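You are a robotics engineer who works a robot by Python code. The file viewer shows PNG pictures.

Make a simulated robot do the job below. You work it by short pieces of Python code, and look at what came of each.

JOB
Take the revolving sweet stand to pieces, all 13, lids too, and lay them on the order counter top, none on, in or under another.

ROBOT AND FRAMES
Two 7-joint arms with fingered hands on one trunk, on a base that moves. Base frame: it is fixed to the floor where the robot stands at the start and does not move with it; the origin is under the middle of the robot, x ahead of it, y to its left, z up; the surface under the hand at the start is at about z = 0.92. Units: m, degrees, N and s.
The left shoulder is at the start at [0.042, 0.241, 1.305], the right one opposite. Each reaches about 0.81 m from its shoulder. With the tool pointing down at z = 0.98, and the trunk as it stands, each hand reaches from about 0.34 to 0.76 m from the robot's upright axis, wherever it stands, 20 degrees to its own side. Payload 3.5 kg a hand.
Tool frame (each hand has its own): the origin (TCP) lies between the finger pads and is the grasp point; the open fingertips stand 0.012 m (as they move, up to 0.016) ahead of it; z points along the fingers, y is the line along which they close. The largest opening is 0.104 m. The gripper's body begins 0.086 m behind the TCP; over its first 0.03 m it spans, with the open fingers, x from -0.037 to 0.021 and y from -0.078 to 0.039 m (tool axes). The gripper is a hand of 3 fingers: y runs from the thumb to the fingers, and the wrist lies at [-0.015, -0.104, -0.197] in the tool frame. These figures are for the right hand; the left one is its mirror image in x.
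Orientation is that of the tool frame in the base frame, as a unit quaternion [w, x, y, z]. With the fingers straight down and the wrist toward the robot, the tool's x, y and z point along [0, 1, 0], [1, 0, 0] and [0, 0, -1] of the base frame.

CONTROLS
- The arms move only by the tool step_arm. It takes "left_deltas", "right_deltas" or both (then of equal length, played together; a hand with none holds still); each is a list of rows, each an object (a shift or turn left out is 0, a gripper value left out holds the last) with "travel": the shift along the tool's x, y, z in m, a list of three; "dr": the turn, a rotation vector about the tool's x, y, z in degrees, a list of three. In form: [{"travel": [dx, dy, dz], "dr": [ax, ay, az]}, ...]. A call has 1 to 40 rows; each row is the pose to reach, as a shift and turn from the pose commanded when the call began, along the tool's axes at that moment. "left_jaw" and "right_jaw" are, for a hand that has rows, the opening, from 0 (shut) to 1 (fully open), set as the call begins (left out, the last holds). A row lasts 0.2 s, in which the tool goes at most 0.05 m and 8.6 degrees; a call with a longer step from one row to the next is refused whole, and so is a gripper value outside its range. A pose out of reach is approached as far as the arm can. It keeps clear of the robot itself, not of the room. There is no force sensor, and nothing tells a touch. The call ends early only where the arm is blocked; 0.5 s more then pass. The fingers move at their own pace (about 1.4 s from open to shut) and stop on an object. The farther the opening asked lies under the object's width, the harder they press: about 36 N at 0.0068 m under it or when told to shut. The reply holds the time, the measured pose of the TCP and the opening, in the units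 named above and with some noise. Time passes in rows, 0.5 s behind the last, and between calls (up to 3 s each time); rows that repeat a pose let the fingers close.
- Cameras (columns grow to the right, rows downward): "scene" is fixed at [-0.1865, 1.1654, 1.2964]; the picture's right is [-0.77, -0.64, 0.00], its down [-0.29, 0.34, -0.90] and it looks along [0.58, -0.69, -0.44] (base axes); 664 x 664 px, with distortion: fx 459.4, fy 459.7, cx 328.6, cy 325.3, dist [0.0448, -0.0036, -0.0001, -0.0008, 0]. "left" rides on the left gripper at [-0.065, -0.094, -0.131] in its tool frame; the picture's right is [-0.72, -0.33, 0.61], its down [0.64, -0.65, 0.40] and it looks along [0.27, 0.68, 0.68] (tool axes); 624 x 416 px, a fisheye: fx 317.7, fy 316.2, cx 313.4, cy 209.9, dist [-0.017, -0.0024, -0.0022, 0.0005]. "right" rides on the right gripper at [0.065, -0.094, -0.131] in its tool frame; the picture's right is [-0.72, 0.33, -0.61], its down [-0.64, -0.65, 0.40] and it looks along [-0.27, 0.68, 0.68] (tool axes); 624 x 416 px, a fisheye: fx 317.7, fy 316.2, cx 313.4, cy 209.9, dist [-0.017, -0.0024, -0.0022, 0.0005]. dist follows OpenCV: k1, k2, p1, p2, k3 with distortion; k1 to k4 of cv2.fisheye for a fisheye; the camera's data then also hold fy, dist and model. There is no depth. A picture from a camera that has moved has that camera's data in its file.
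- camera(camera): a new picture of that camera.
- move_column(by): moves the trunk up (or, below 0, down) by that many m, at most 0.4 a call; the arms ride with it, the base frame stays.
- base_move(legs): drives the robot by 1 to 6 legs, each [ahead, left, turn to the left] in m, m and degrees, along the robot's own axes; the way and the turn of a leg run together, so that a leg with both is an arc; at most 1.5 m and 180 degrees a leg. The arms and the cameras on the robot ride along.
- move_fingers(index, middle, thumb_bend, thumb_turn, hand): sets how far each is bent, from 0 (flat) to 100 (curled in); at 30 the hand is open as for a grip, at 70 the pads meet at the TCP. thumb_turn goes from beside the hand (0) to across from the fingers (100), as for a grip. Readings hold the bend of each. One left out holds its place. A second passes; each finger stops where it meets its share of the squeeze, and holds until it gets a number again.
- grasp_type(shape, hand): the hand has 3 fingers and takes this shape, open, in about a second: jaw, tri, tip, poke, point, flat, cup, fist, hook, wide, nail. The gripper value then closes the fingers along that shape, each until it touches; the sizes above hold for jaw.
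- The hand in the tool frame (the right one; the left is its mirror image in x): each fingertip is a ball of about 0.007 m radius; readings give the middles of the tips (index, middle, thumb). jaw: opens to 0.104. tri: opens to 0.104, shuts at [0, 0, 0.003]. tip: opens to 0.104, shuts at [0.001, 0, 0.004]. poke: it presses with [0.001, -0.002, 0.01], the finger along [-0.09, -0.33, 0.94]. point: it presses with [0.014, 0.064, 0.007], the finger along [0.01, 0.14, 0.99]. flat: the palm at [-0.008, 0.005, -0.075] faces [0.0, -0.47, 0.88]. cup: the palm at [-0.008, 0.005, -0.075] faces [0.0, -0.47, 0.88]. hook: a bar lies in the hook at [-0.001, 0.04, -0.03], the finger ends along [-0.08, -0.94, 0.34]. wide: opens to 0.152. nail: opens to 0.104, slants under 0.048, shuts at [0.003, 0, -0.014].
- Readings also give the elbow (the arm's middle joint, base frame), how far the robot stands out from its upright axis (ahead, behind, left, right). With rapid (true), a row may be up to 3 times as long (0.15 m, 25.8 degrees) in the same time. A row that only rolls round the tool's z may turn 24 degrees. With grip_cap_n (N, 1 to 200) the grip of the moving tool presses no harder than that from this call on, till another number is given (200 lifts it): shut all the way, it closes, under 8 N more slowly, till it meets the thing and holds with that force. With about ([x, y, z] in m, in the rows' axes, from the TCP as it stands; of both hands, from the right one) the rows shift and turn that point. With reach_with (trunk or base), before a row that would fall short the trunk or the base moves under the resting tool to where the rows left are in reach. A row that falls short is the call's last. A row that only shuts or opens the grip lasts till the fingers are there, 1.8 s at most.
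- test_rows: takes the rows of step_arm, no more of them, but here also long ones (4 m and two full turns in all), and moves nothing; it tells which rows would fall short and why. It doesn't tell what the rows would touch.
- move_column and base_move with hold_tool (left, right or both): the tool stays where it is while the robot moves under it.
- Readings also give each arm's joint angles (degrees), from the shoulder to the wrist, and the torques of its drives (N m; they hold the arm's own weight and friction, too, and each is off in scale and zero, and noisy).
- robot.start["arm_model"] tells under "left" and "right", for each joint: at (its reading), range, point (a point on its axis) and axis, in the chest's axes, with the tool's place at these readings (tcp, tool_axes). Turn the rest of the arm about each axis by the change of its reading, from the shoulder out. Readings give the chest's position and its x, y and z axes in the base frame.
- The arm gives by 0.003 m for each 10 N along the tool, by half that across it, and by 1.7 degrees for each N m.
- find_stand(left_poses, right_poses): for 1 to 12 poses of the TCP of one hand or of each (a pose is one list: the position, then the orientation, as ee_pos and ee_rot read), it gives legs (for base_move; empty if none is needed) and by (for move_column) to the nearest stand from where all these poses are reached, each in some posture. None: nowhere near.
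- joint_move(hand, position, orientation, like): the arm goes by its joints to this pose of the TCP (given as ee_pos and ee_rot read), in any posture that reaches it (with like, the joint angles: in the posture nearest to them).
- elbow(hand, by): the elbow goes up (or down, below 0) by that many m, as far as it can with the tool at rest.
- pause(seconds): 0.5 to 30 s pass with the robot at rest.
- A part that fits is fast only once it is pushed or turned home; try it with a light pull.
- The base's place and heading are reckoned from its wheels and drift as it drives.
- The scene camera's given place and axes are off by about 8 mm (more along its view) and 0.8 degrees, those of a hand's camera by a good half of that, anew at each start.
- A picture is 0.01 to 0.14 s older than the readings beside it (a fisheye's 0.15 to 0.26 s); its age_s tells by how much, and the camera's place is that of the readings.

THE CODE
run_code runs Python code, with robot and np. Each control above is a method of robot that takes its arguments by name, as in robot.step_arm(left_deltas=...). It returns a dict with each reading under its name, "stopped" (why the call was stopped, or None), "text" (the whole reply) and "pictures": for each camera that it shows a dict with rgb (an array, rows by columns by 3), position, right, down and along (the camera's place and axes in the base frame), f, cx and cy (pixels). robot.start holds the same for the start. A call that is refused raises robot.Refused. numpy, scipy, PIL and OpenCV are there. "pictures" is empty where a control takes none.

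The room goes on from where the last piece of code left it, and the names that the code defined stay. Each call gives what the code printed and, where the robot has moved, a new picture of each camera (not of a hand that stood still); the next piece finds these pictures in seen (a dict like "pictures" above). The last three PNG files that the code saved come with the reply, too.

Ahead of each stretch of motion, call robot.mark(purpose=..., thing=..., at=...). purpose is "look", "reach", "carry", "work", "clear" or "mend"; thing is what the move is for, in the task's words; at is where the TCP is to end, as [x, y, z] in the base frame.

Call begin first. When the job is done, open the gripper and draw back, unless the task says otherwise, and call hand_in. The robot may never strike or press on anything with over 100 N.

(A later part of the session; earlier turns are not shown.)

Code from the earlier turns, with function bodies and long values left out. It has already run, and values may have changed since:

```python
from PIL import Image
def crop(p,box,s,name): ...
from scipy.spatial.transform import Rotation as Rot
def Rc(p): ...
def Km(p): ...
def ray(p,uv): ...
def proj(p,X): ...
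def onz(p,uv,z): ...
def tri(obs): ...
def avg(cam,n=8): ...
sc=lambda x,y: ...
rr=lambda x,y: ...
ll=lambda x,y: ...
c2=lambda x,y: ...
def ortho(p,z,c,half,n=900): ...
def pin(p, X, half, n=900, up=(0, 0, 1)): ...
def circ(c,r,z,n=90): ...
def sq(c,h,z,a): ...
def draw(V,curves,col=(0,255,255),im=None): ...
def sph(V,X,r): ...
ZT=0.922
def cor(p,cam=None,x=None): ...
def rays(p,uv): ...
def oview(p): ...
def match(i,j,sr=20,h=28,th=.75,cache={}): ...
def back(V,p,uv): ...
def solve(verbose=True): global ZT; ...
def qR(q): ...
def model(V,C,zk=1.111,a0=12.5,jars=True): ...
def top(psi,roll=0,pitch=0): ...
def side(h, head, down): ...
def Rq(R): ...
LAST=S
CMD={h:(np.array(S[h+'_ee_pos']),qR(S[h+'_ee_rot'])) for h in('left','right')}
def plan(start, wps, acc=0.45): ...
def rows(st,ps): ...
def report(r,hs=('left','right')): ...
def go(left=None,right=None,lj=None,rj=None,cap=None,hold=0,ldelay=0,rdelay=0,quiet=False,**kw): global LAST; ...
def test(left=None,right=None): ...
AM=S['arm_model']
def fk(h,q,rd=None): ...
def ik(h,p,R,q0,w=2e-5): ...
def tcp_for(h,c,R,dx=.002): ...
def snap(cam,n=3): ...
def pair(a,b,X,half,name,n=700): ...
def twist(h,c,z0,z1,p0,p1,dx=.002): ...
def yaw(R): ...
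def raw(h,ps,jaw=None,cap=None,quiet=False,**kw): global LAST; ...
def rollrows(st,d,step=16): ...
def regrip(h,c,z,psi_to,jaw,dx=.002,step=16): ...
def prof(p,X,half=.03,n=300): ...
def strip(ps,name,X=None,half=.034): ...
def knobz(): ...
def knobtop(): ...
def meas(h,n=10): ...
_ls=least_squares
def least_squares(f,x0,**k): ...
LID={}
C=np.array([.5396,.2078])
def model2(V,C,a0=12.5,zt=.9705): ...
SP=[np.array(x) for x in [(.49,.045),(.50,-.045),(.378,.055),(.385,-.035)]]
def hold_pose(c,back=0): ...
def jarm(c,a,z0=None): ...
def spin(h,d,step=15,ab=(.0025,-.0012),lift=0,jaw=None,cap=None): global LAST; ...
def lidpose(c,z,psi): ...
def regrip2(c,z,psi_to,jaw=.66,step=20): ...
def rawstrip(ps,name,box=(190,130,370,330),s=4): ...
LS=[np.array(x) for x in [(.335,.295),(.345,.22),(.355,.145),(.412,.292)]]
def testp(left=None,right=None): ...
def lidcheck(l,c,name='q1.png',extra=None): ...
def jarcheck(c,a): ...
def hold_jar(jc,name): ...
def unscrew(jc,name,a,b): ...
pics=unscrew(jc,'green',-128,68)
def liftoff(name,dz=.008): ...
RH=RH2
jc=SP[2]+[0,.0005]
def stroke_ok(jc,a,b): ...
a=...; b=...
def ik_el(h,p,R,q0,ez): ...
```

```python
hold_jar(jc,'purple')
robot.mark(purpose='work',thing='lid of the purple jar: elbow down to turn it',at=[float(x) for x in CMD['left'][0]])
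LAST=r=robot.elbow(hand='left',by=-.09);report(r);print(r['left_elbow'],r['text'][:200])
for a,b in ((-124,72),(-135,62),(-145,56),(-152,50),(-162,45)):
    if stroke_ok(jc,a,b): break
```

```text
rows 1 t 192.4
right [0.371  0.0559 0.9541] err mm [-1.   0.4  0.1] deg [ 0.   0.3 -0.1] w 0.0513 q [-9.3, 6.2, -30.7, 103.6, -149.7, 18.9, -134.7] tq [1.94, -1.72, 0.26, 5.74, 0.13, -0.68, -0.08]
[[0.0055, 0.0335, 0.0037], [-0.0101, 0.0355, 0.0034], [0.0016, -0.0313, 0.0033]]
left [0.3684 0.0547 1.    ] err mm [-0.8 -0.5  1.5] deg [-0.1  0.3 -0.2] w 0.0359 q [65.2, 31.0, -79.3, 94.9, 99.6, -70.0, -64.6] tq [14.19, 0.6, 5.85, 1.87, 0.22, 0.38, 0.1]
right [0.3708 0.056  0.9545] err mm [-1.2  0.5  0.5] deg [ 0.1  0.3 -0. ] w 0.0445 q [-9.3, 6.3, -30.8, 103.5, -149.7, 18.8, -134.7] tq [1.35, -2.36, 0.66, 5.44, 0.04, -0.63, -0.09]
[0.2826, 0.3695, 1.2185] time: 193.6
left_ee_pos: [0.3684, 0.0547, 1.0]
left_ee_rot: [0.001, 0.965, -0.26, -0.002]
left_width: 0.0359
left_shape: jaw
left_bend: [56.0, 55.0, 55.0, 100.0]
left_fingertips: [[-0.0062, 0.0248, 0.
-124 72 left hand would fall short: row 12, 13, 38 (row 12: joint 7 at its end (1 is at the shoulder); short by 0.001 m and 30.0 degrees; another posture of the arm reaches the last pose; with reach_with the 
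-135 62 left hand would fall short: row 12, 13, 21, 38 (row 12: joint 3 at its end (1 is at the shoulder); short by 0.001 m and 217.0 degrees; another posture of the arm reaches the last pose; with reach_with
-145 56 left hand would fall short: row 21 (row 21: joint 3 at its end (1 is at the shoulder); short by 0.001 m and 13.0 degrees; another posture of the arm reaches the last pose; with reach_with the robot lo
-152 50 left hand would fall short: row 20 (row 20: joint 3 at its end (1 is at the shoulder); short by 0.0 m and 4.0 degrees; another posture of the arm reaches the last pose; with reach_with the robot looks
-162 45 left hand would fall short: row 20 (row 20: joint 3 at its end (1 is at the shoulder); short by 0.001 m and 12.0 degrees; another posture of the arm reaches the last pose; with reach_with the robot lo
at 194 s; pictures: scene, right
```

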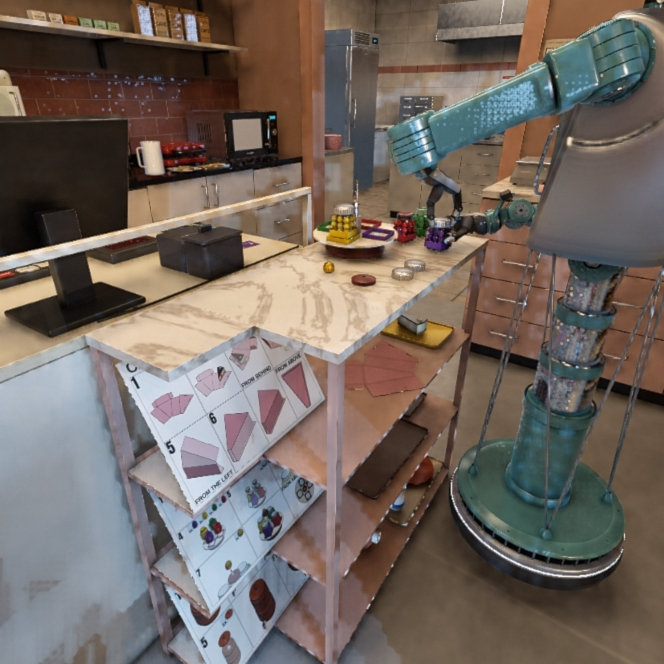

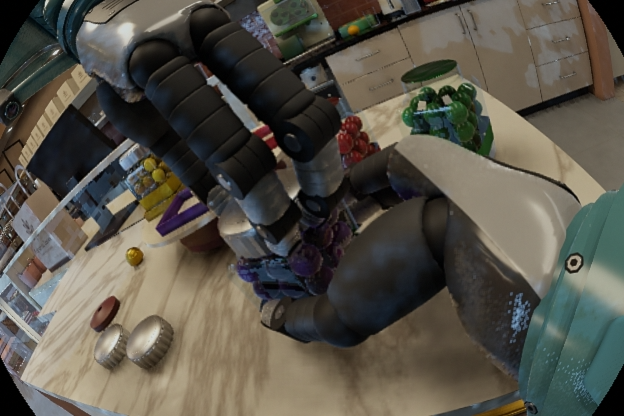

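```python
robot.mark(purpose='work',thing='lid of the purple jar: unscrew',at=[float(jc[0]),float(jc[1]),1.006])
r=spin('left',170,step=16,lift=.003);print(r['stopped'],r['left_elbow'])
def regrip_rows(c,z,psi_to,step=20):
    p0,R0=CMD['left'];ps0=yaw(R0);g=lidpose(c,z,psi_to)[0]
    ps=[(p0*.7+g*.3,R0),(p0*.3+g*.7,top(ps0-2)),(g,top(ps0-8))];ps+=rollrows(ps[-1],psi_to-(ps0-8),step);return ps
for a in (-150,-155,-160):
  for st in (20,16):
    ps=regrip_rows(jc,1.0006,a,st);ps+=rollrows(ps[-1],50-a,16)
    print(a,st,len(ps),robot.test_rows(left_deltas=rows(CMD['left'],ps))['text'].split('\n')[0][:160])
```

```text
rows 13 t 196.7
left [0.3753 0.0537 1.0009] err mm [ 0.6 -0.6 -0.6] deg [ 0.1 -0.3  0. ] w 0.0352 q [75.5, 8.6, -101.0, 107.1, 50.9, -115.1, 148.6] tq [12.73, -0.1, 3.89, 1.54, 0.24, -1.31, 0.04]
right [0.3709 0.0566 0.9559] err mm [-1.1  1.1  1.9] deg [0.  0.1 0.2] w 0.0431 q [-9.2, 6.5, -31.2, 103.2, -149.4, 18.3, -134.9] tq [1.55, -0.54, 3.71, 4.33, -0.49, -0.67, -0.07]
None [0.3249, 0.2558, 1.246]
-150 20 28 left hand would fall short: row 13, 14, 15, 16 (row 13: joint 6, 7 at its end (1 is at the shoulder); short by 0.001 m and 141.0 degrees; another posture of the
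-150 16 31 left hand would fall short: row 16, 17, 18, 19 (row 16: joint 6, 7 at its end (1 is at the shoulder); short by 0.001 m and 139.0 degrees; another posture of the
-155 20 28 left hand would fall short: row 10, 13, 14, 15, 16, 17 (row 10: joint 3 at its end (1 is at the shoulder); short by 0.001 m and 5.0 degrees; another posture of 
-155 16 31 left hand would fall short: row 12, 15, 16, 17, 18, 19, 20 (row 12: joint 3 at its end (1 is at the shoulder); short by 0.0 m and 6.0 degrees; another posture o
-160 20 30 left hand would fall short: row 13, 14, 15, 16, 17, 18 (row 13: joint 6, 7 at its end (1 is at the shoulder); short by 0.002 m and 148.0 degrees; another postur
-160 16 32 left hand would fall short: row 15, 16, 17, 18, 19, 20 (row 15: joint 6, 7 at its end (1 is at the shoulder); short by 0.002 m and 144.0 degrees; another postur
at 197 s; pictures: scene, left
```

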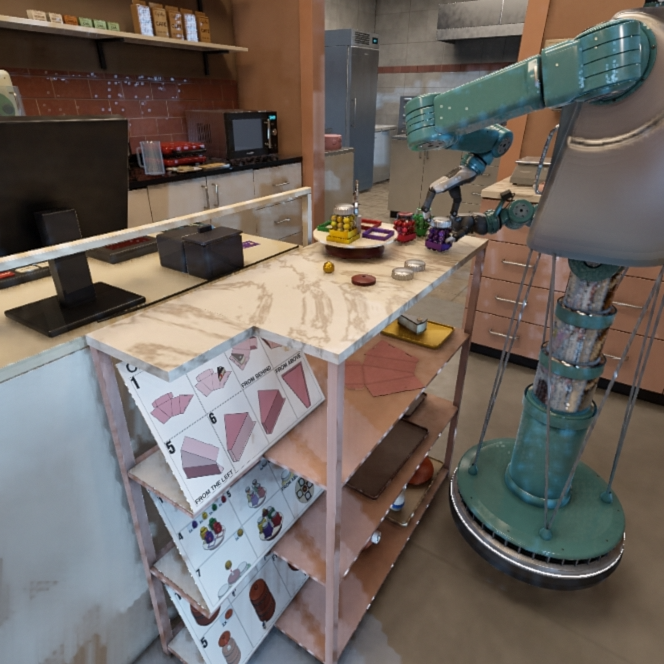

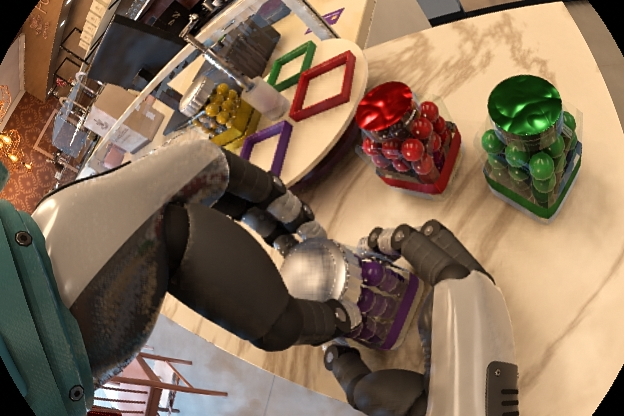

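```python
r=regrip2(jc,1.0006,-150);print(r['left_elbow'],r['stopped'])
```

```text
rows 14 t 202.5
left [0.3689 0.055  1.0003] err mm [-0.8 -2.1 -0.3] deg [0.2 0.  0.2] w 0.0683 q [69.0, 20.8, -81.6, 81.6, -74.7, 87.3, 88.1] tq [14.55, -0.34, 4.39, 1.35, 0.47, 0.07, 0.14]
[0.3041, 0.3228, 1.2247] None
at 203 s; pictures: scene, left
```

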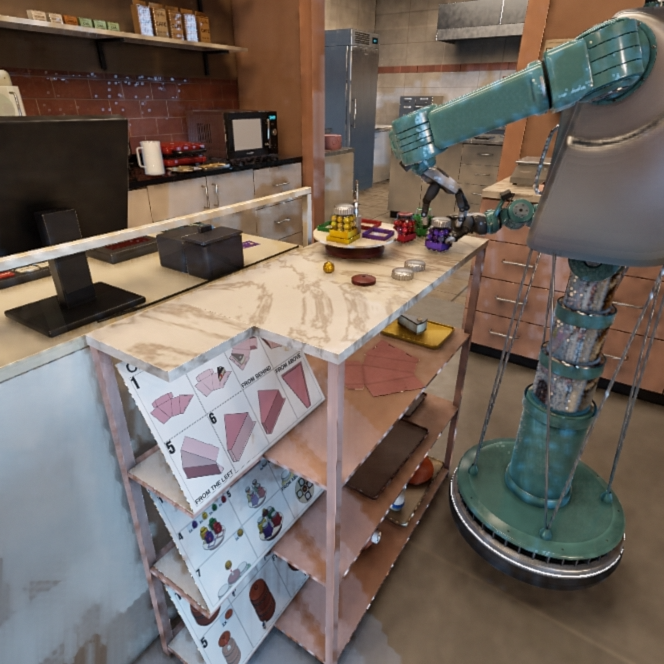

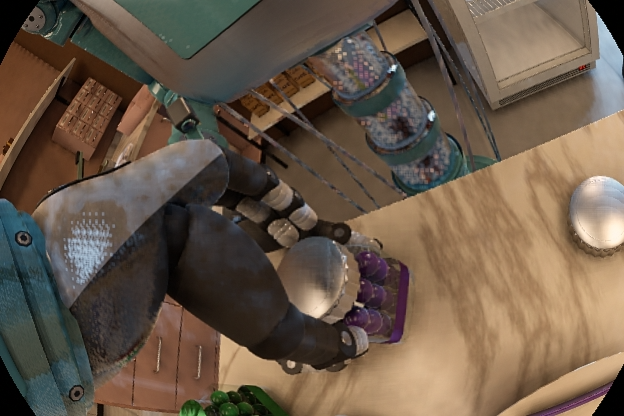

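```python
for b in (50,40,20):
  for st in (16,8):
    ps=rollrows(CMD['left'],b+150,st)
    print(b,st,len(ps),robot.test_rows(left_deltas=rows(CMD['left'],ps))['text'].split('\n')[0][:260])
```

```text
50 16 14 left hand would fall short: row 8, 9, 10, 11, 12, 13 (row 8: joint 5, 7 at its end (1 is at the shoulder); short by 0.001 m and 7.0 degrees; another posture of the arm reaches the last pose; with reach_with the robot looks for a place from which the rows are i
50 8 26 left hand would fall short: row 15, 16, 17, 18, 19, 20, 21, 22, 23, 24 (row 15: joint 5, 7 at its end (1 is at the shoulder); short by 0.001 m and 7.0 degrees; another posture of the arm reaches the last pose; with reach_with the robot looks for a place from w
40 16 13 left hand would fall short: row 8, 9, 10, 11, 12 (row 8: joint 5, 7 at its end (1 is at the shoulder); short by 0.001 m and 10.0 degrees; another posture of the arm reaches the last pose; with reach_with the robot looks for a place from which the rows are in r
40 8 25 left hand would fall short: row 15, 16, 17, 18, 19, 20, 21, 22, 23, 24 (row 15: joint 5, 7 at its end (1 is at the shoulder); short by 0.001 m and 6.0 degrees; another posture of the arm reaches the last pose; with reach_with the robot looks for a place from w
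20 16 12 left hand would fall short: row 8, 9, 10, 11, 12 (row 8: joint 5, 7 at its end (1 is at the shoulder); short by 0.001 m and 7.0 degrees; another posture of the arm reaches the last pose; with reach_with the robot looks for a place from which the rows are in re
20 8 23 left hand would fall short: row 15, 16, 17, 18, 19, 20, 21, 22, 23 (row 15: joint 5, 7 at its end (1 is at the shoulder); short by 0.001 m and 3.0 degrees; another posture of the arm reaches the last pose; with reach_with the robot looks for a place from which
at 203 s; pictures: scene
```

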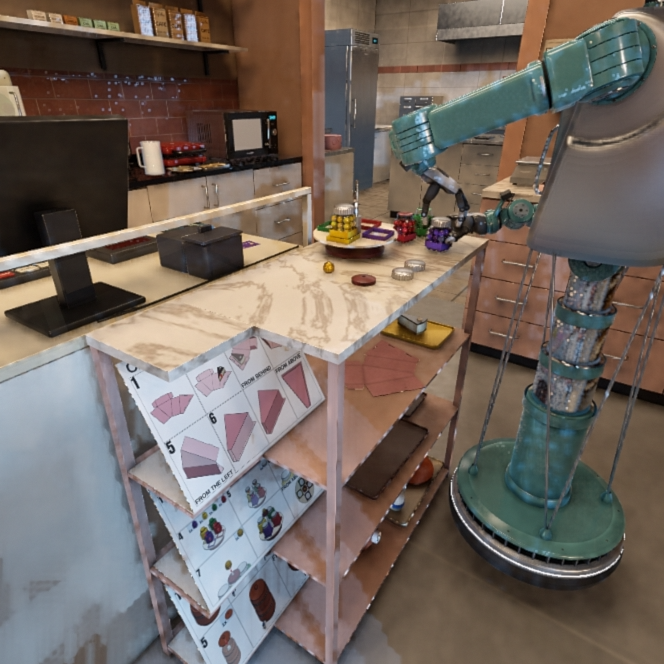

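```python
for a,b in ((-250,-45),(-235,-45),(-220,-48),(-205,-50),(-195,-50)):
    ps=rollrows(CMD['left'],b+150,16);ps+=rollrows(ps[-1],a-b,20);ps+=rollrows(ps[-1],b-a,16)
    print(a,b,len(ps),robot.test_rows(left_deltas=rows(CMD['left'],ps[:40]))['text'].split('\n')[0][:200])
q0=np.array(LAST['left_joint angles'])
for ez in (1.32,1.25,1.19):
    q=q0.copy();print(ez)
    for psi in (-150,-180,-210,-240,-210,-180,-150,-120,-90,-70,-55,-40):
        q=ik_el('left',*lidpose(jc,1.0,psi),q,ez)
        if psi in(-240,-90,-70,-55,-40): print('  ',psi,np.round(q))
```

```text
-250 -45 34 every row is in reach
-235 -45 32 every row is in reach
-220 -48 30 every row is in reach
-205 -50 28 every row is in reach
-195 -50 28 every row is in reach
1.32
   -240 [  91.   -3. -117.   77.  -73.   99.   17.]
   -90 [  91.   35. -116.  109.  -83.   30.  154.]
   -70 [  91.   37. -118.  117. -121.   30.  204.]
   -55 [  91.   36. -119.  122. -141.   39.  236.]
   -40 [  92.   33. -120.  125. -150.   51.  258.]
1.25
   -240 [ 76.   2. -96.  77. -94. 116.  19.]
   -90 [ 72.  39. -92. 109. -95.  47. 154.]
   -70 [  72.   41.  -94.  117. -119.   45.  191.]
   -55 [  72.   41.  -97.  122. -136.   50.  218.]
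   -40 [  73.   38. -100.  125. -147.   60.  241.]
1.19
   -240 [  62.    1.  -76.   77. -115.  131.   14.]
   -90 [  55.   37.  -70.  109. -102.   61.  151.]
   -70 [  54.   40.  -73.  117. -121.   57.  181.]
   -55 [  54.   40.  -76.  122. -136.   60.  205.]
   -40 [  56.   38.  -80.  125. -148.   68.  227.]
at 203 s; pictures: scene
```

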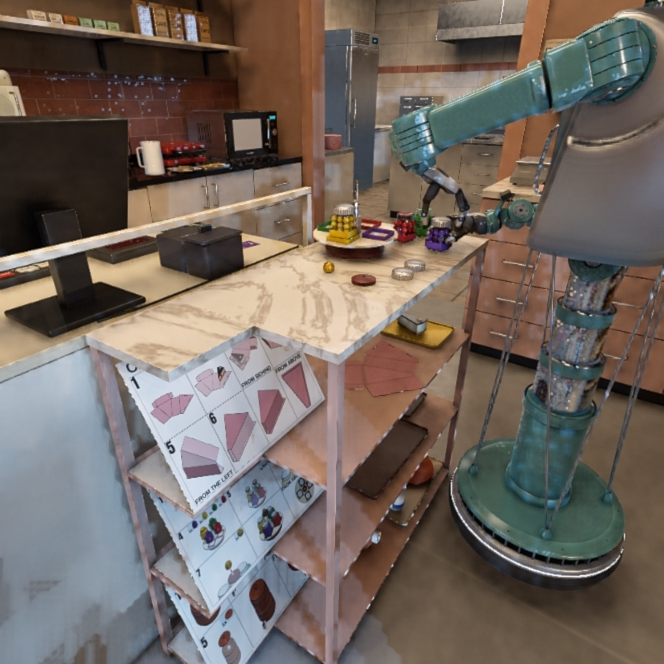

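```python
q=q0.copy()
for psi in range(-150,-411,-20):
    q=ik_el('left',*lidpose(jc,1.0,psi),q,1.29);print(psi,np.round(q))
for a,b in ((-370,-105),(-350,-110),(-330,-110)):
    ps=rollrows(CMD['left'],a+150,20);ps+=rollrows(ps[-1],b-a,16)
    try: print(a,b,len(ps),robot.test_rows(left_deltas=rows(CMD['left'],ps[:40]))['text'].split('\n')[0][:260])
    except Exception as e: print(e)
```

```text
-150 [  84.   20. -105.   82.  -56.   73.   81.]
-170 [  85.   13. -106.   75.  -58.   84.   65.]
-190 [  85.    7. -107.   71.  -62.   94.   51.]
-210 [  85.    3. -107.   71.  -69.  100.   37.]
-230 [  85.    0. -108.   74.  -77.  105.   25.]
-250 [  85.   -0. -108.   80.  -87.  107.   12.]
-270 [  85.    0. -109.   89.  -97.  108.    1.]
-290 [  85.    3. -109.   98. -108.  108.  -12.]
-310 [  85.    6. -111.  107. -120.  106.  -25.]
-330 [  85.   11. -112.  115. -131.  101.  -40.]
-350 [  85.   18. -113.  122. -142.   92.  -57.]
-370 [  85.   26. -114.  126. -150.   79.  -76.]
-390 [  84.   33. -113.  126. -151.   63.  -97.]
-410 [  84.   38. -110.  123. -142.   47. -124.]
-370 -105 30 left hand would fall short: row 10, 11, 12, 13, 14, 15, 16 (row 10: joint 5, 7 at its end (1 is at the shoulder); short by 0.002 m and 61.0 degrees; another posture of the arm reaches the last pose; with reach_with the robot looks for a place from which the ro
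-350 -110 27 left hand would fall short: row 10, 11, 12, 13 (row 10: joint 5, 7 at its end (1 is at the shoulder); short by 0.002 m and 61.0 degrees; another posture of the arm reaches the last pose; with reach_with the robot looks for a place from which the rows are in re
-330 -110 25 every row is in reach
at 203 s; pictures: scene
```

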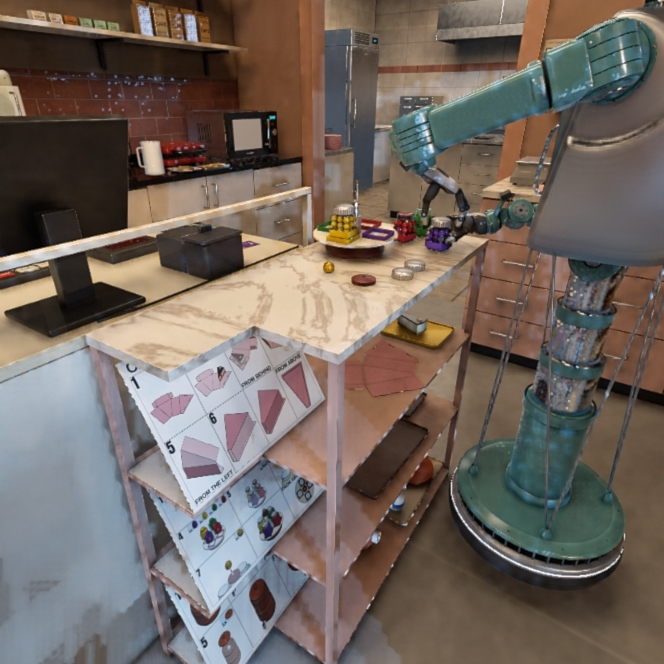

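```python
def rows(st,ps):
    out=[];prev=np.zeros(3)
    for p,R in ps:
        v=Rot.from_matrix(st[1].T@R).as_rotvec(degrees=True);n=np.linalg.norm(v)
        if n>1e-6:
            v=min((v*(n+360*k)/n for k in (0,-1,1)),key=lambda u:np.linalg.norm(u-prev))
        prev=v
        out.append({'travel':[round(float(x),5) for x in st[1].T@(p-st[0])],'dr':[round(float(x),3) for x in v]})
    return out
for a,b in ((-380,-100),(-370,-105),(-350,-110)):
    ps=rollrows(CMD['left'],a+150,20);ps+=rollrows(ps[-1],b-a,16)
    try: print(a,b,len(ps),robot.test_rows(left_deltas=rows(CMD['left'],ps[:40]))['text'].split('\n')[0][:260])
    except Exception as e: print(e)
```

```text
-380 -100 32 every row is in reach
-370 -105 30 every row is in reach
-350 -110 27 every row is in reach
at 203 s; pictures: scene
```

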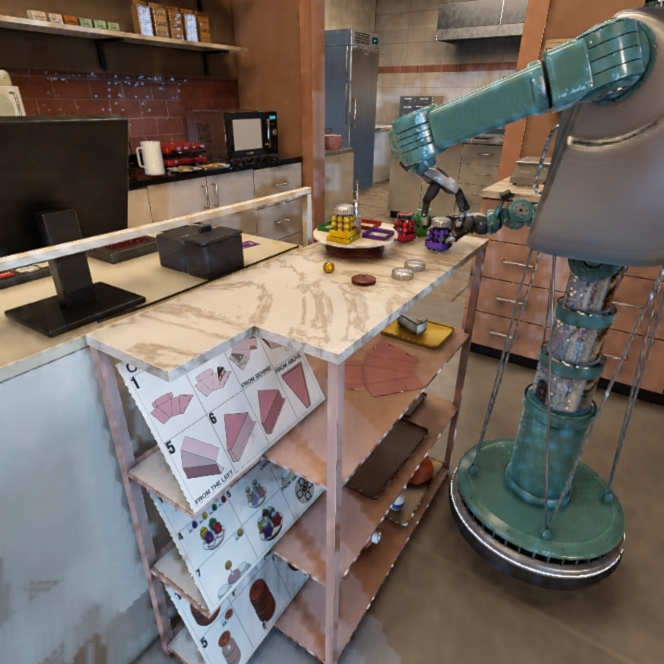

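```python
robot.mark(purpose='work',thing='lid of the purple jar: unscrew',at=[float(jc[0]),float(jc[1]),1.005])
r=spin('left',-215,step=18);print(r['stopped'],r['left_elbow'])
if not r['stopped'] and abs(r['left_joint angles'][6])<150:
    go(left=[],lj=0,cap=25,quiet=True)
    r=spin('left',245,step=16,lift=.003);print(r['stopped'],r['left_elbow'])
```

```text
rows 13 t 206.1
left [0.3725 0.0533 1.0006] err mm [-0.5  0.4  0. ] deg [-0.2 -0.2  0.4] w 0.0683 q [97.8, 16.8, -126.1, 125.7, -144.2, 75.4, -58.0] tq [12.39, 0.81, 3.83, 0.52, -0.51, 0.22, 0.12]
right [0.3717 0.0545 0.955 ] err mm [-0.3 -1.   1. ] deg [0.  0.2 0.1] w 0.043 q [-9.5, 6.0, -30.3, 103.7, -148.7, 19.1, -136.1] tq [1.8, -1.72, 1.0, 5.77, 0.06, -0.72, -0.06]
None [0.3327, 0.3064, 1.3463]
rows 18 t 211.7
left [0.3711 0.0548 1.0047] err mm [ 1.9 -0.9  1.1] deg [-0.2  0.3  0.5] w 0.036 q [81.6, 31.0, -100.8, 94.9, -65.4, 56.0, 111.2] tq [13.74, 1.5, 5.12, 1.52, 0.66, 0.38, 0.23]
right [0.37   0.0562 0.9557] err mm [-2.   0.7  1.7] deg [0.1 0.1 0.2] w 0.0429 q [-9.4, 6.1, -30.6, 103.5, -148.5, 18.9, -136.1] tq [1.34, -1.2, 2.78, 4.05, -0.41, -0.51, -0.15]
None [0.2989, 0.3715, 1.2801]
at 212 s; pictures: scene, left
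```

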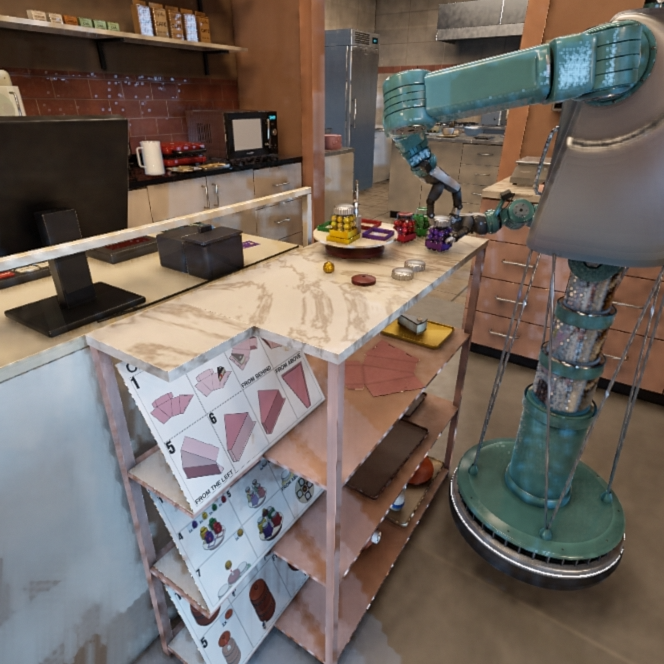

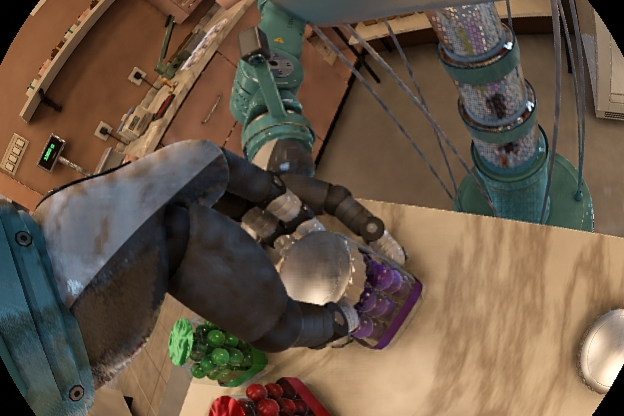

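```python
def spin(h,d,step=15,ab=(.0025,-.0012),lift=0,jaw=None,cap=None,pre=0):
    global LAST
    ab=np.array([ab[0],ab[1],0]);p0,R0=CMD[h]
    n=int(np.ceil(abs(d)/step))+1;w=np.ones(n);w[0]=w[-1]=.5
    if pre: w=np.r_[np.full(pre,.12),w]
    t=np.cumsum(w)/w.sum()
    rs=([{'travel':[0,0,-lift]}] if lift else [])+[{'travel':[0,0,-lift],'dr':[0,0,-round(float(d*k),3)]} for k in t]
    a={h+'_deltas':rs,'about':[float(x) for x in ab]}
    if jaw is not None: a[h+'_jaw']=float(jaw)
    if cap is not None: a['grip_cap_n']=cap
    r=robot.step_arm(**a);LAST=r
    R1=R0@Rot.from_euler('z',-d,degrees=True).as_matrix();CMD[h]=(p0+R0@ab+R0@[0,0,-lift]-R1@ab,R1)
    print('rows',len(rs),'t',r['time']);report(r);return r
r=spin('left',-255,step=18,lift=-.0008,jaw=.66,pre=1)
if not r['stopped'] and abs(r['left_joint angles'][6])<150:
    go(left=[],lj=0,cap=25,quiet=True)
    r=spin('left',172,step=16,lift=.004);pics=[snap('right',2)]
    print(liftoff('purple'))
```

```text
rows 18 t 216.8
left [0.3725 0.0525 1.0021] err mm [-0.  -0.3 -0.7] deg [ 0.1  0.1 -0.1] w 0.0701 q [100.0, 19.0, -128.9, 126.2, -148.0, 66.7, -65.2] tq [12.21, 0.95, 4.13, -0.01, -0.36, 0.26, 0.14]
right [0.3722 0.0553 0.9559] err mm [ 0.2 -0.2  1.9] deg [-0.   0.   0.1] w 0.0431 q [-9.3, 6.3, -30.7, 102.8, -148.2, 18.2, -136.2] tq [1.75, -2.66, 0.92, 5.33, 0.0, -0.76, -0.07]
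rows 13 t 221.5
left [0.3712 0.058  1.0066] err mm [-0.7 -0.3 -0.2] deg [ 0.2 -0.   0.4] w 0.0367 q [84.5, 4.6, -104.9, 70.9, -67.2, 99.9, 43.4] tq [14.48, 1.25, 3.65, -0.32, 0.0, 0.84, 0.15]
right [0.3715 0.055  0.9543] err mm [-0.5 -0.5  0.3] deg [0.  0.1 0.2] w 0.0432 q [-9.4, 6.0, -30.5, 103.3, -148.6, 18.8, -136.2] tq [0.99, -1.49, 1.92, 5.06, -0.24, -0.73, -0.1]
rows 2 t 222.5
left [0.3723 0.0587 1.0149] err mm [0.4 0.4 0.1] deg [ 0.2 -0.  -0.1] w 0.0368 q [85.3, 5.1, -104.5, 72.0, -66.9, 100.4, 43.8] tq [15.61, -0.78, 3.99, -0.09, 0.27, 0.47, 0.12]
right [0.3719 0.0548 0.9552] err mm [-0.1 -0.7  1.2] deg [0.  0.1 0.2] w 0.0432 q [-9.4, 6.1, -30.5, 103.3, -148.5, 18.8, -136.1] tq [2.34, -2.13, 1.03, 5.41, 0.01, -0.82, -0.08]
True
at 223 s; pictures: scene, left, q2.png
```

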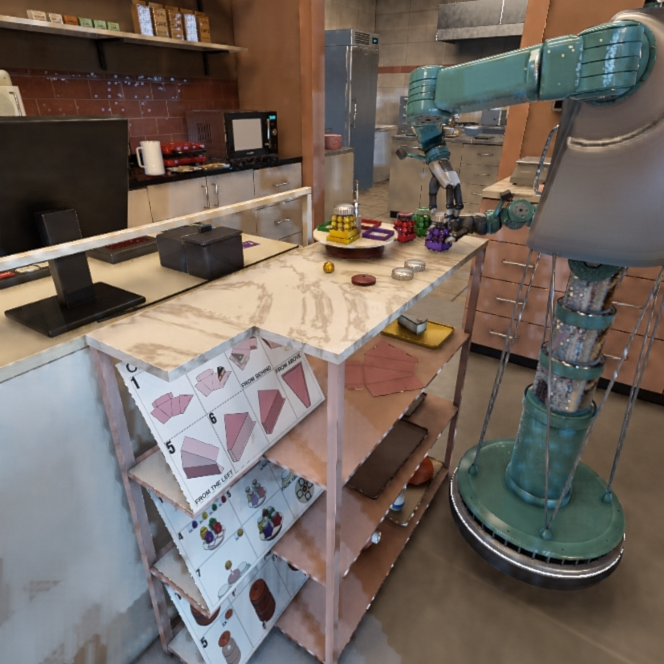

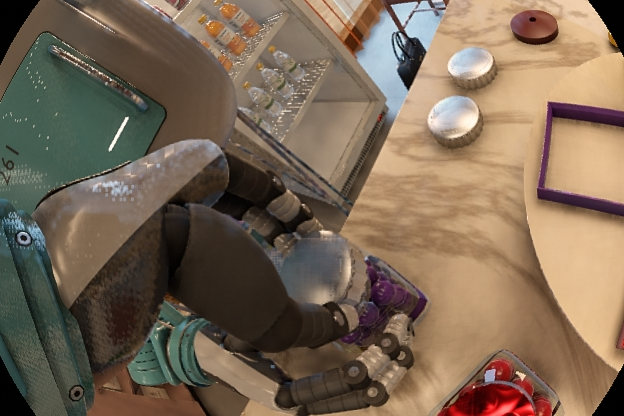

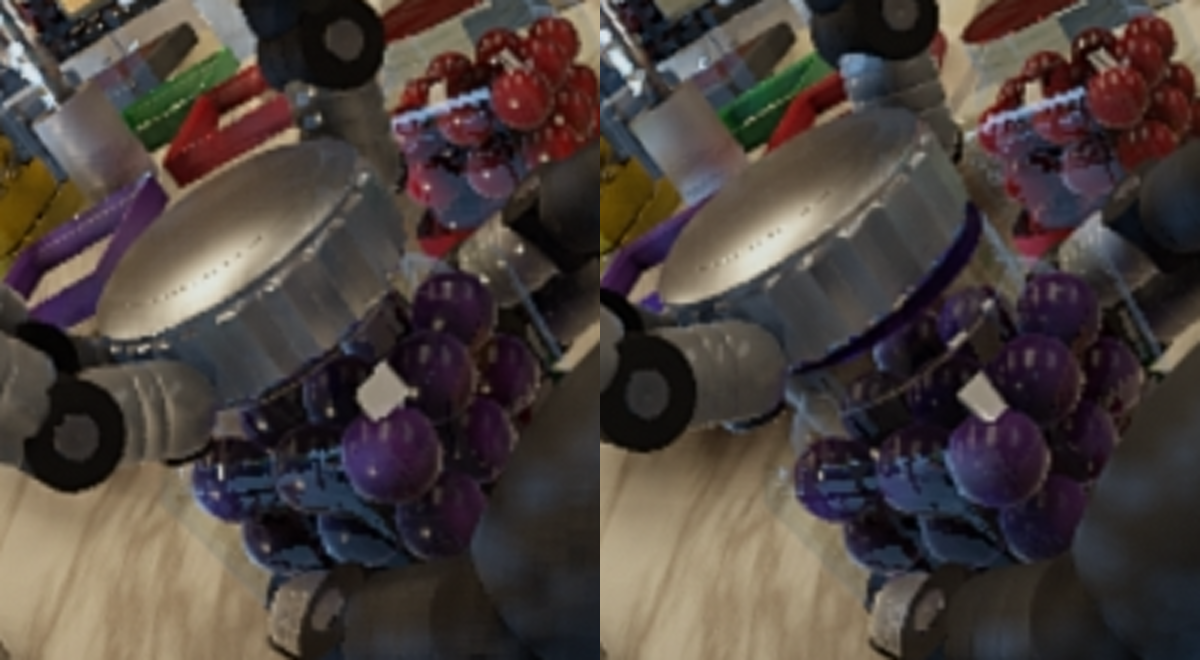

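```python
p,R=CMD['left'];print(yaw(R))
LS[3]=np.array([.407,.294])
g,Rg=lidpose(LS[3],ZT+.0125,55)
Lw=[(p+[0,0,.022],R,.015,.008),(np.r_[.385,.17,1.04],top(105),.04,.04),(g+[-.003,-.005,.085],Rg,.04,.04),(g+[0,0,.008],Rg,.025),(g,Rg,.006)]
Rw=[(hold_pose(jc,.05),RH,.025,.02),(hold_pose(SP[3],.075),RH,.035)]
gy,Ry=lidpose(LID['yel'][:2],1.0495,0)
testp(Lw+[(g+[0,0,.16],Rg,.04),(gy+[0,0,.06],Ry,.04),(gy,Ry,.04)],Rw)
if testp(Lw,Rw):
    robot.mark(purpose='carry',thing='lid of the purple jar to the counter top',at=[float(x) for x in g])
    r=go(left=Lw,right=Rw,rj=.78,rdelay=4)
s5=snap('scene',4);l5=snap('left')
V=pin(s5,[*LS[3],ZT+.01],.05,700);Image.fromarray(draw(V,[circ(LS[3],.0245,ZT)])).save('q1.png')
```

```text
157.00000000000003
33 rows: every row is in reach
19 rows: every row is in reach
rows 19 t 226.7
left [0.41   0.2928 0.932 ] err mm [ 0.3 -0.7  0. ] deg [ 0.2 -0.1  0.1] w 0.0368 q [88.4, 42.0, -129.2, 113.2, -138.5, 82.6, -34.9] tq [11.86, 0.74, 3.23, 0.11, -0.37, 0.31, 0.09]
right [ 0.3633 -0.1058  0.9802] err mm [0.5 0.6 0.5] deg [0.  0.1 0.2] w 0.0809 q [-11.1, 41.7, -28.5, 114.8, -124.0, 7.4, -131.6] tq [2.26, 5.09, 3.78, 4.5, -0.08, -0.83, -0.11]
at 227 s; pictures: scene, right, left, q1.png
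```

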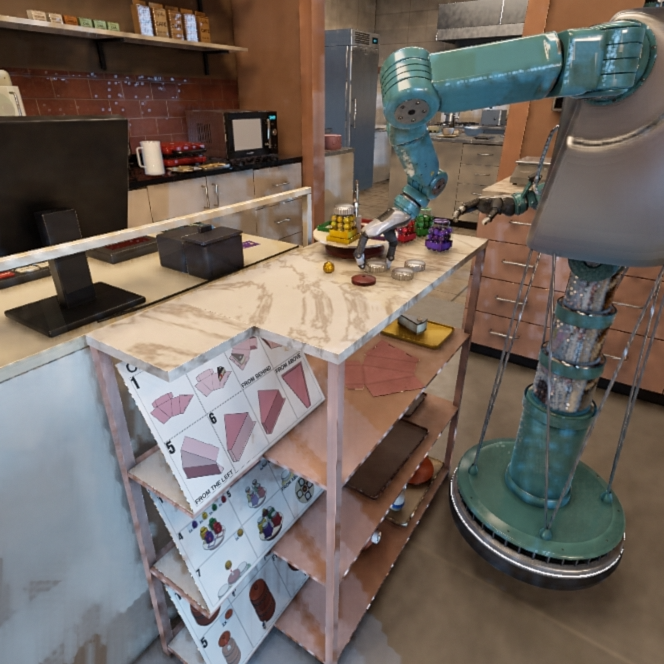

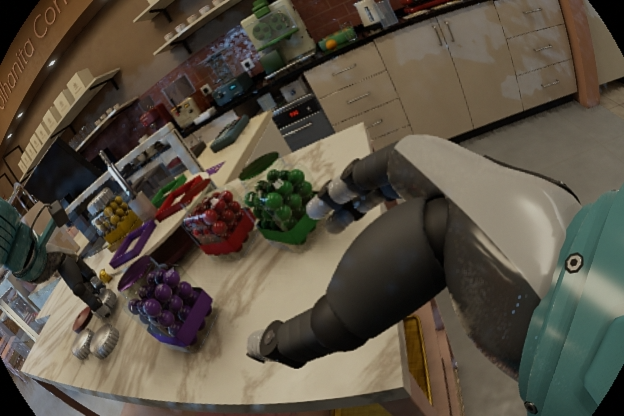

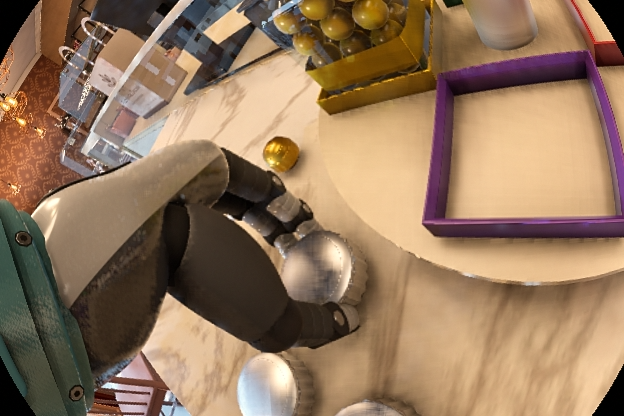

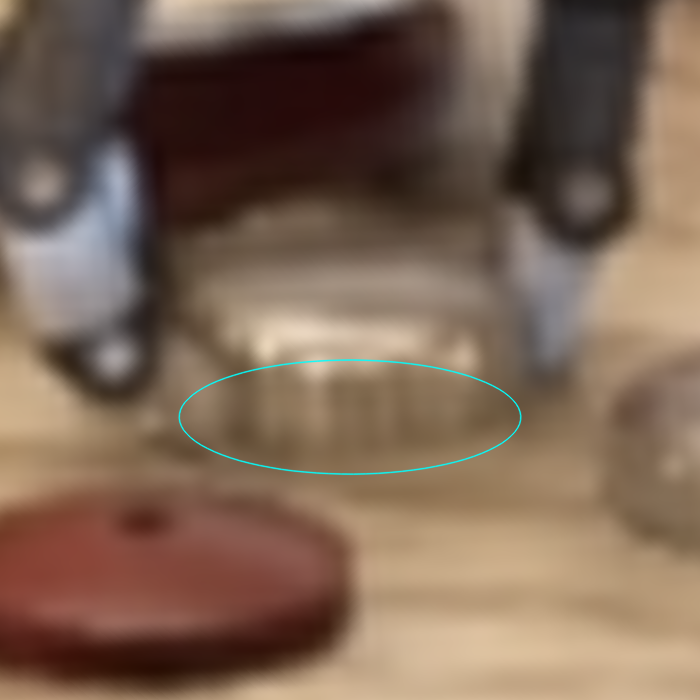

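```python
p,R=CMD['left'];c=C+.0665*np.array([np.cos(np.radians(100.5)),np.sin(np.radians(100.5))])
PG=-3;PP=-23
g,Rg=lidpose(c,1.0495,PG)
Lw=[(p+[0,0,.04],R,.02,.01),(np.r_[.425,.293,1.10],top(25),.04,.04),(g+[0,0,.055],Rg,.04,.015),(g+[0,0,.03],Rg,.02)]
d,Rd=lidpose(SP[3],.9985,PP)
testp(Lw+[(g,Rg,.04),(g+[0,0,.05],Rg,.04),(np.r_[.43,.24,1.10],top(-5),.04),(d+[0,0,.1],Rd,.04),(d,Rd,.04)])
if testp(Lw):
    robot.mark(purpose='clear',thing='lid of the purple jar',at=[float(x) for x in p+[0,0,.04]])
    go(left=[],lj=.66,quiet=True)
    robot.mark(purpose='reach',thing='lid of the yellow jar',at=[float(x) for x in g])
    r=go(left=Lw)
    l5=snap('left')
    V=pin(l5,[*C,.98],.13,800)
    V=lidcheck(l5,c,extra=draw(V,model2(V,C,10.5)))
```

```text
26 rows: every row is in reach
11 rows: every row is in reach
rows 11 t 231.4
left [0.5286 0.2708 1.0799] err mm [0.1 0.2 0.4] deg [ 0.   0.3 -0.2] w 0.0701 q [108.2, 53.0, -122.7, 105.3, -121.8, 46.8, -114.3] tq [12.72, -0.94, 5.16, -0.75, -0.38, -0.18, 0.13]
at 231 s; pictures: scene, left, q1.png
```

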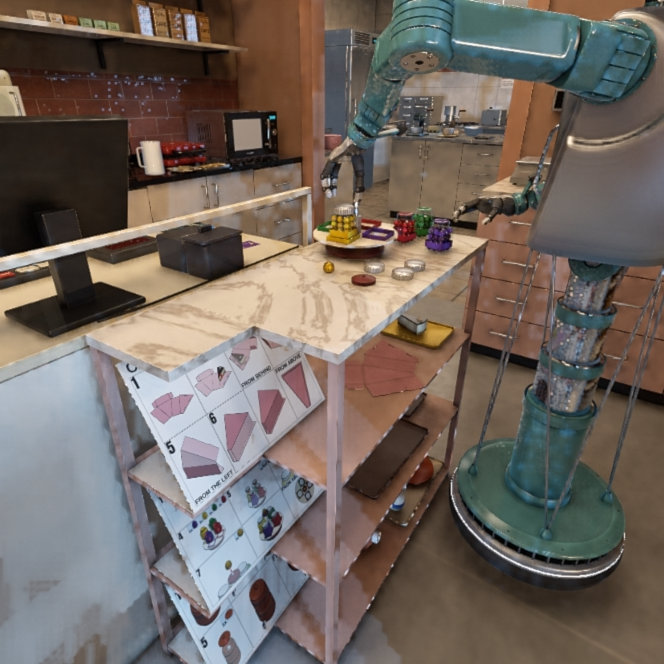

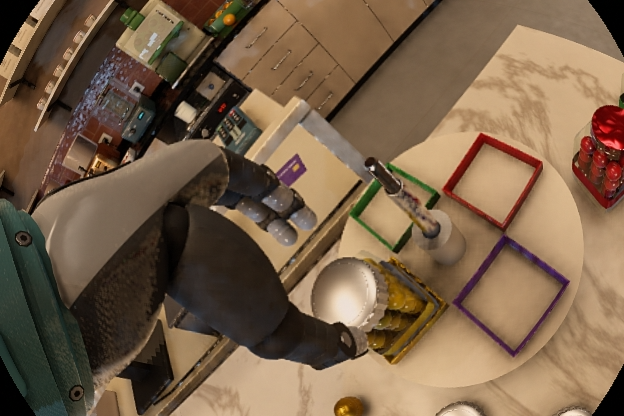

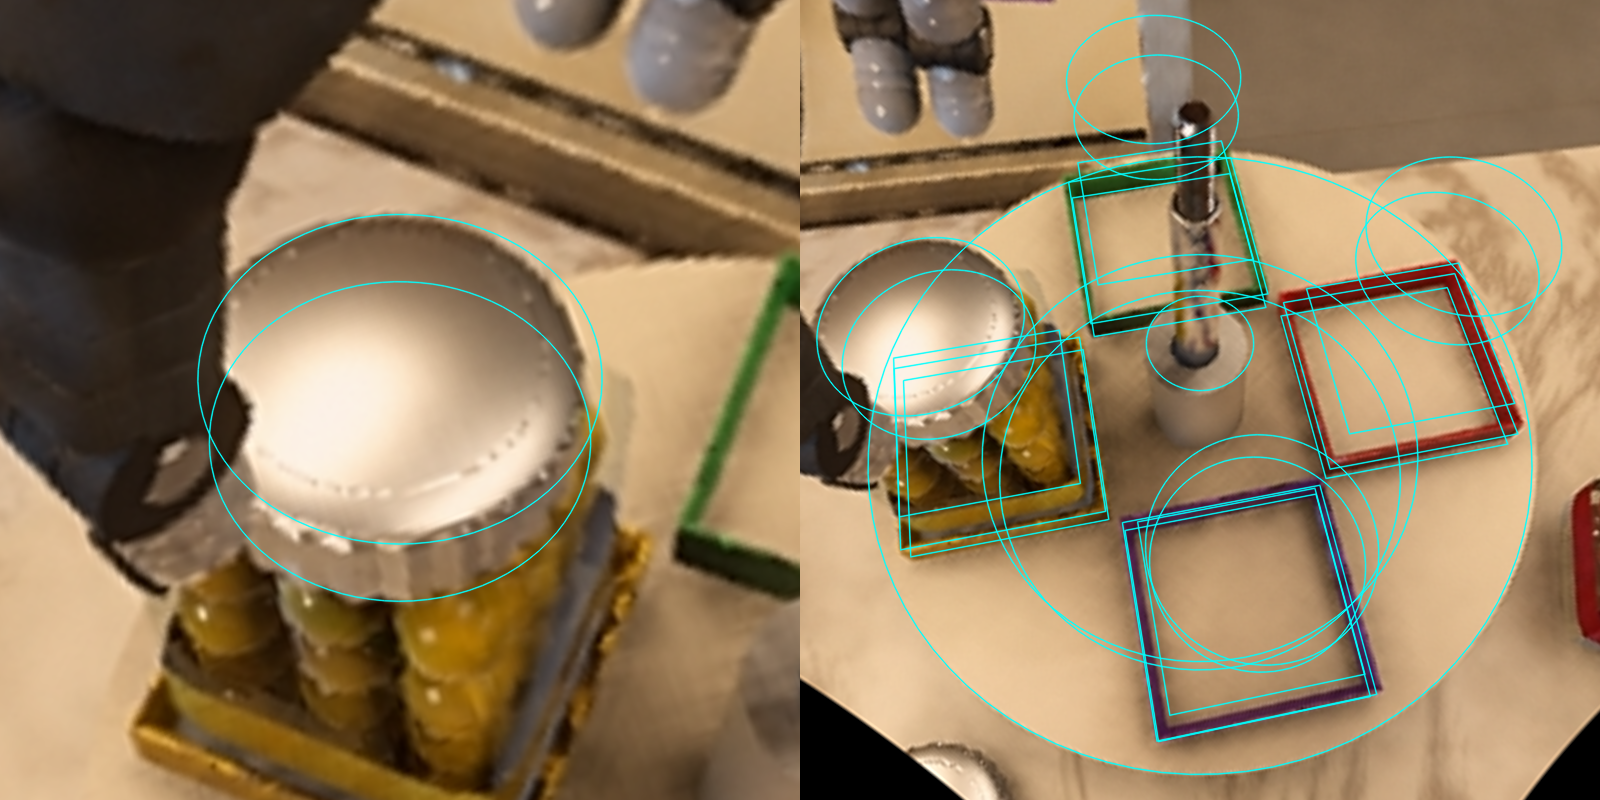

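```python
c=c+(onz(V,(392,381),1.052)-onz(V,(400,378),1.052))[:2];print(c)
g,Rg=lidpose(c,1.049,PG)
go(left=[(g,Rg,.015)],quiet=True)
r=go(left=[],lj=0,cap=25);print(r['left_fingertips'])
d,Rd=lidpose(SP[3],.9982,PP)
Lw=[(np.r_[g[:2],1.07],Rg,.008),(np.r_[g[:2],1.10],Rg,.02,.012),(np.r_[.435,.25,1.10],top(-5),.035,.05),(d+[0,0,.10],Rd,.04,.035),(d+[0,0,.008],Rd,.025),(d,Rd,.005)]
if testp(Lw):
    robot.mark(purpose='carry',thing='yellow jar to the counter top',at=[float(x) for x in d])
    r=go(left=Lw)
jarcheck(SP[3],80)
jc=SP[3]
for d1 in (295,280,260):
    ps=rollrows(CMD['left'],d1,16);ps+=rollrows(ps[-1],-d1,20)
    Rr=[(hold_pose(jc),RH)]*len(ps)
    print(d1,len(ps),robot.test_rows(left_deltas=rows(CMD['left'],ps[:40]),right_deltas=rows(CMD['right'],Rr))['text'].split('\n')[0][:260])
q=np.array(LAST['left_joint angles'])
for psi in range(-23,290,20):
    q=ik_el('left',*lidpose(jc,1.0,psi),q,1.28);print(psi,np.round(q))
```

```text
[0.5266 0.2737]
rows 1 t 234.0
left [0.527  0.2707 1.0497] err mm [-0.6 -0.5  0.7] deg [-0.1  0.2 -0.2] w 0.0463 q [103.7, 52.4, -122.8, 103.9, -127.0, 44.6, -111.0] tq [12.83, -1.13, 4.89, -1.11, -0.21, -0.18, 0.06]
[[-0.0066, 0.0253, 0.0041], [0.0107, 0.0303, 0.0034], [-0.0001, -0.0352, 0.0028]]
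20 rows: every row is in reach
rows 20 t 238.3
left [ 0.3756 -0.0408  1.0005] err mm [ 0.5 -1.   2.3] deg [ 0.1 -0.1 -0.3] w 0.0373 q [92.0, 8.4, -118.0, 114.0, -143.5, 67.4, -77.5] tq [11.93, 0.72, 3.24, -0.32, -0.19, 0.39, 0.05]
295 36 every row is in reach
280 34 every row is in reach
260 32 every row is in reach
-23 [  83.   13. -110.  114. -146.   73.  -86.]
-3 [  83.    6. -110.  111. -142.   87.  -68.]
17 [  83.   -1. -109.  104. -134.   97.  -52.]
37 [  83.   -7. -108.   95. -124.  104.  -37.]
57 [  83.  -12. -108.   84. -114.  107.  -24.]
77 [  82.  -16. -107.   73. -103.  109.  -13.]
97 [  82.  -18. -107.   61.  -93.  110.   -1.]
117 [  82.  -20. -108.   52.  -83.  109.   10.]
137 [  82.  -19. -109.   45.  -72.  107.   23.]
157 [  82.  -16. -108.   45.  -64.  102.   37.]
177 [  83.   -9. -106.   51.  -58.   94.   54.]
197 [  83.   -1. -104.   61.  -55.   82.   72.]
217 [  83.    7. -103.   72.  -56.   68.   91.]
237 [  83.   14. -103.   83.  -63.   54.  112.]
257 [  82.   20. -104.   94.  -78.   42.  141.]
277 [  82.   22. -105.  103. -105.   37.  182.]
at 238 s; pictures: scene, left, q1.png
```

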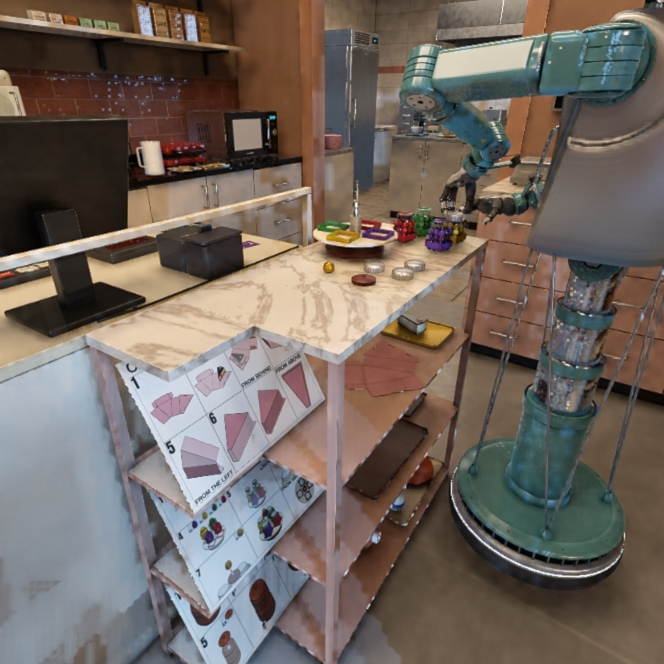

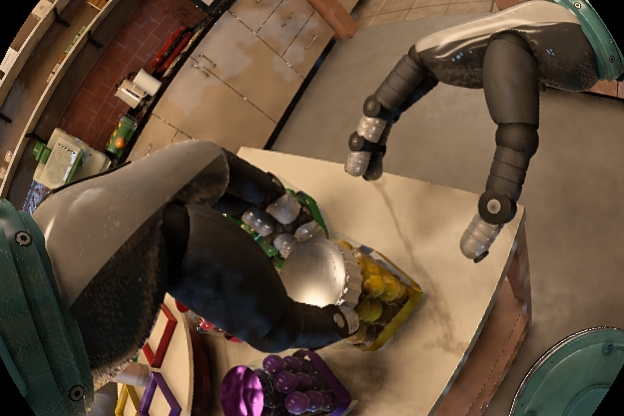

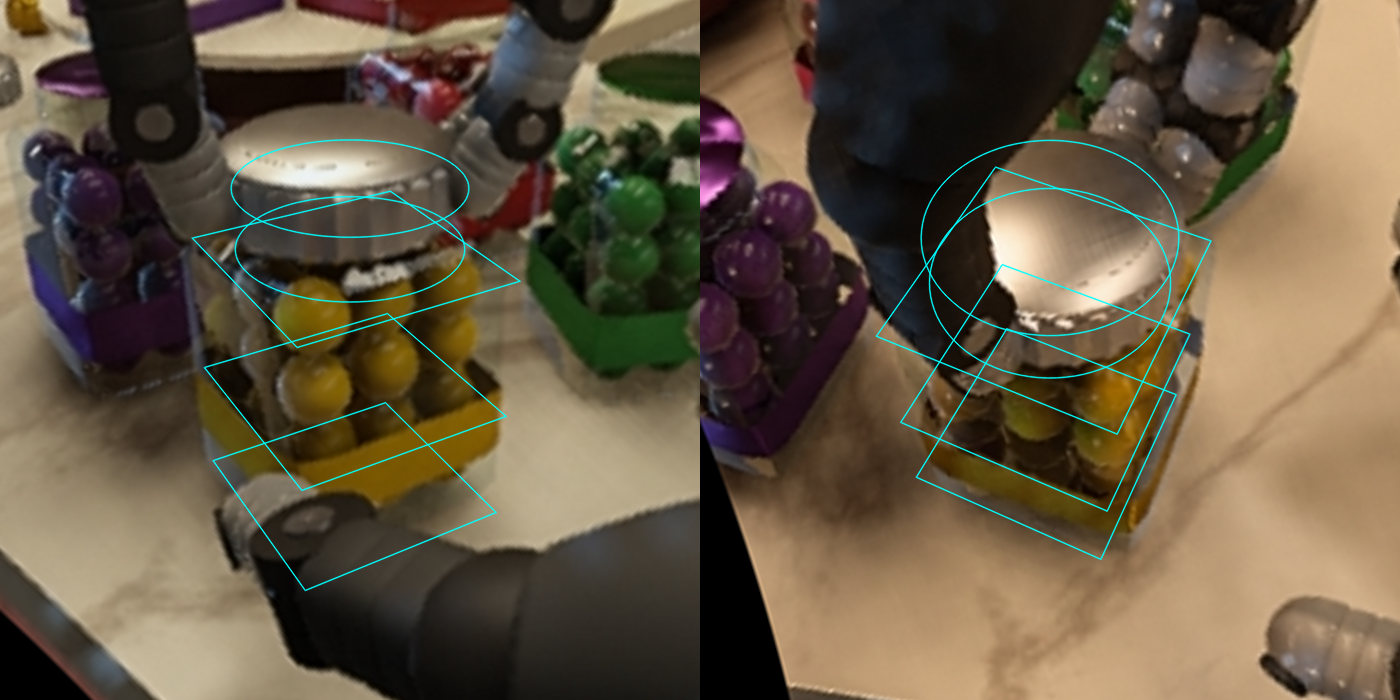

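```python
jc=SP[3]+[.0005,-.0005]
hold_jar(jc,'yellow')
robot.mark(purpose='work',thing='lid of the yellow jar: unscrew',at=[float(jc[0]),float(jc[1]),1.006])
r=spin('left',285,step=16,lift=.004);pics=[snap('right',2)]
if not r['stopped']:
    ps=rollrows(CMD['left'],-300,18);ps+=rollrows(ps[-1],300,16)
    print(robot.test_rows(left_deltas=rows(CMD['left'],ps[:40]))['text'].split('\n')[0][:260])
```

```text
rows 1 t 241.2
right [ 0.3752 -0.0375  0.9544] err mm [-0.3  0.   0.4] deg [0.  0.1 0.2] w 0.0498 q [-8.2, 25.1, -29.9, 107.8, -132.8, 13.3, -135.2] tq [1.97, 1.32, 3.06, 5.11, -0.13, -0.88, -0.12]
[[0.0065, 0.0321, 0.0035], [-0.0112, 0.0319, 0.0041], [-0.0004, -0.0331, 0.0028]]
rows 20 t 245.7
left [ 0.3732 -0.0378  1.0037] err mm [0.8 0.  1.5] deg [-0.2  0.   0.3] w 0.0367 q [69.0, 21.7, -86.5, 97.0, -95.6, 53.5, 151.4] tq [13.29, 1.05, 4.56, 0.61, -0.3, -0.45, 0.02]
right [ 0.3768 -0.0379  0.9548] err mm [ 1.3 -0.4  0.8] deg [0.  0.2 0.1] w 0.0418 q [-7.9, 25.3, -30.2, 107.4, -132.4, 13.0, -135.3] tq [1.22, 1.07, 2.24, 6.23, -0.05, -0.63, -0.07]
every row is in reach
at 246 s; pictures: scene, right, left
```

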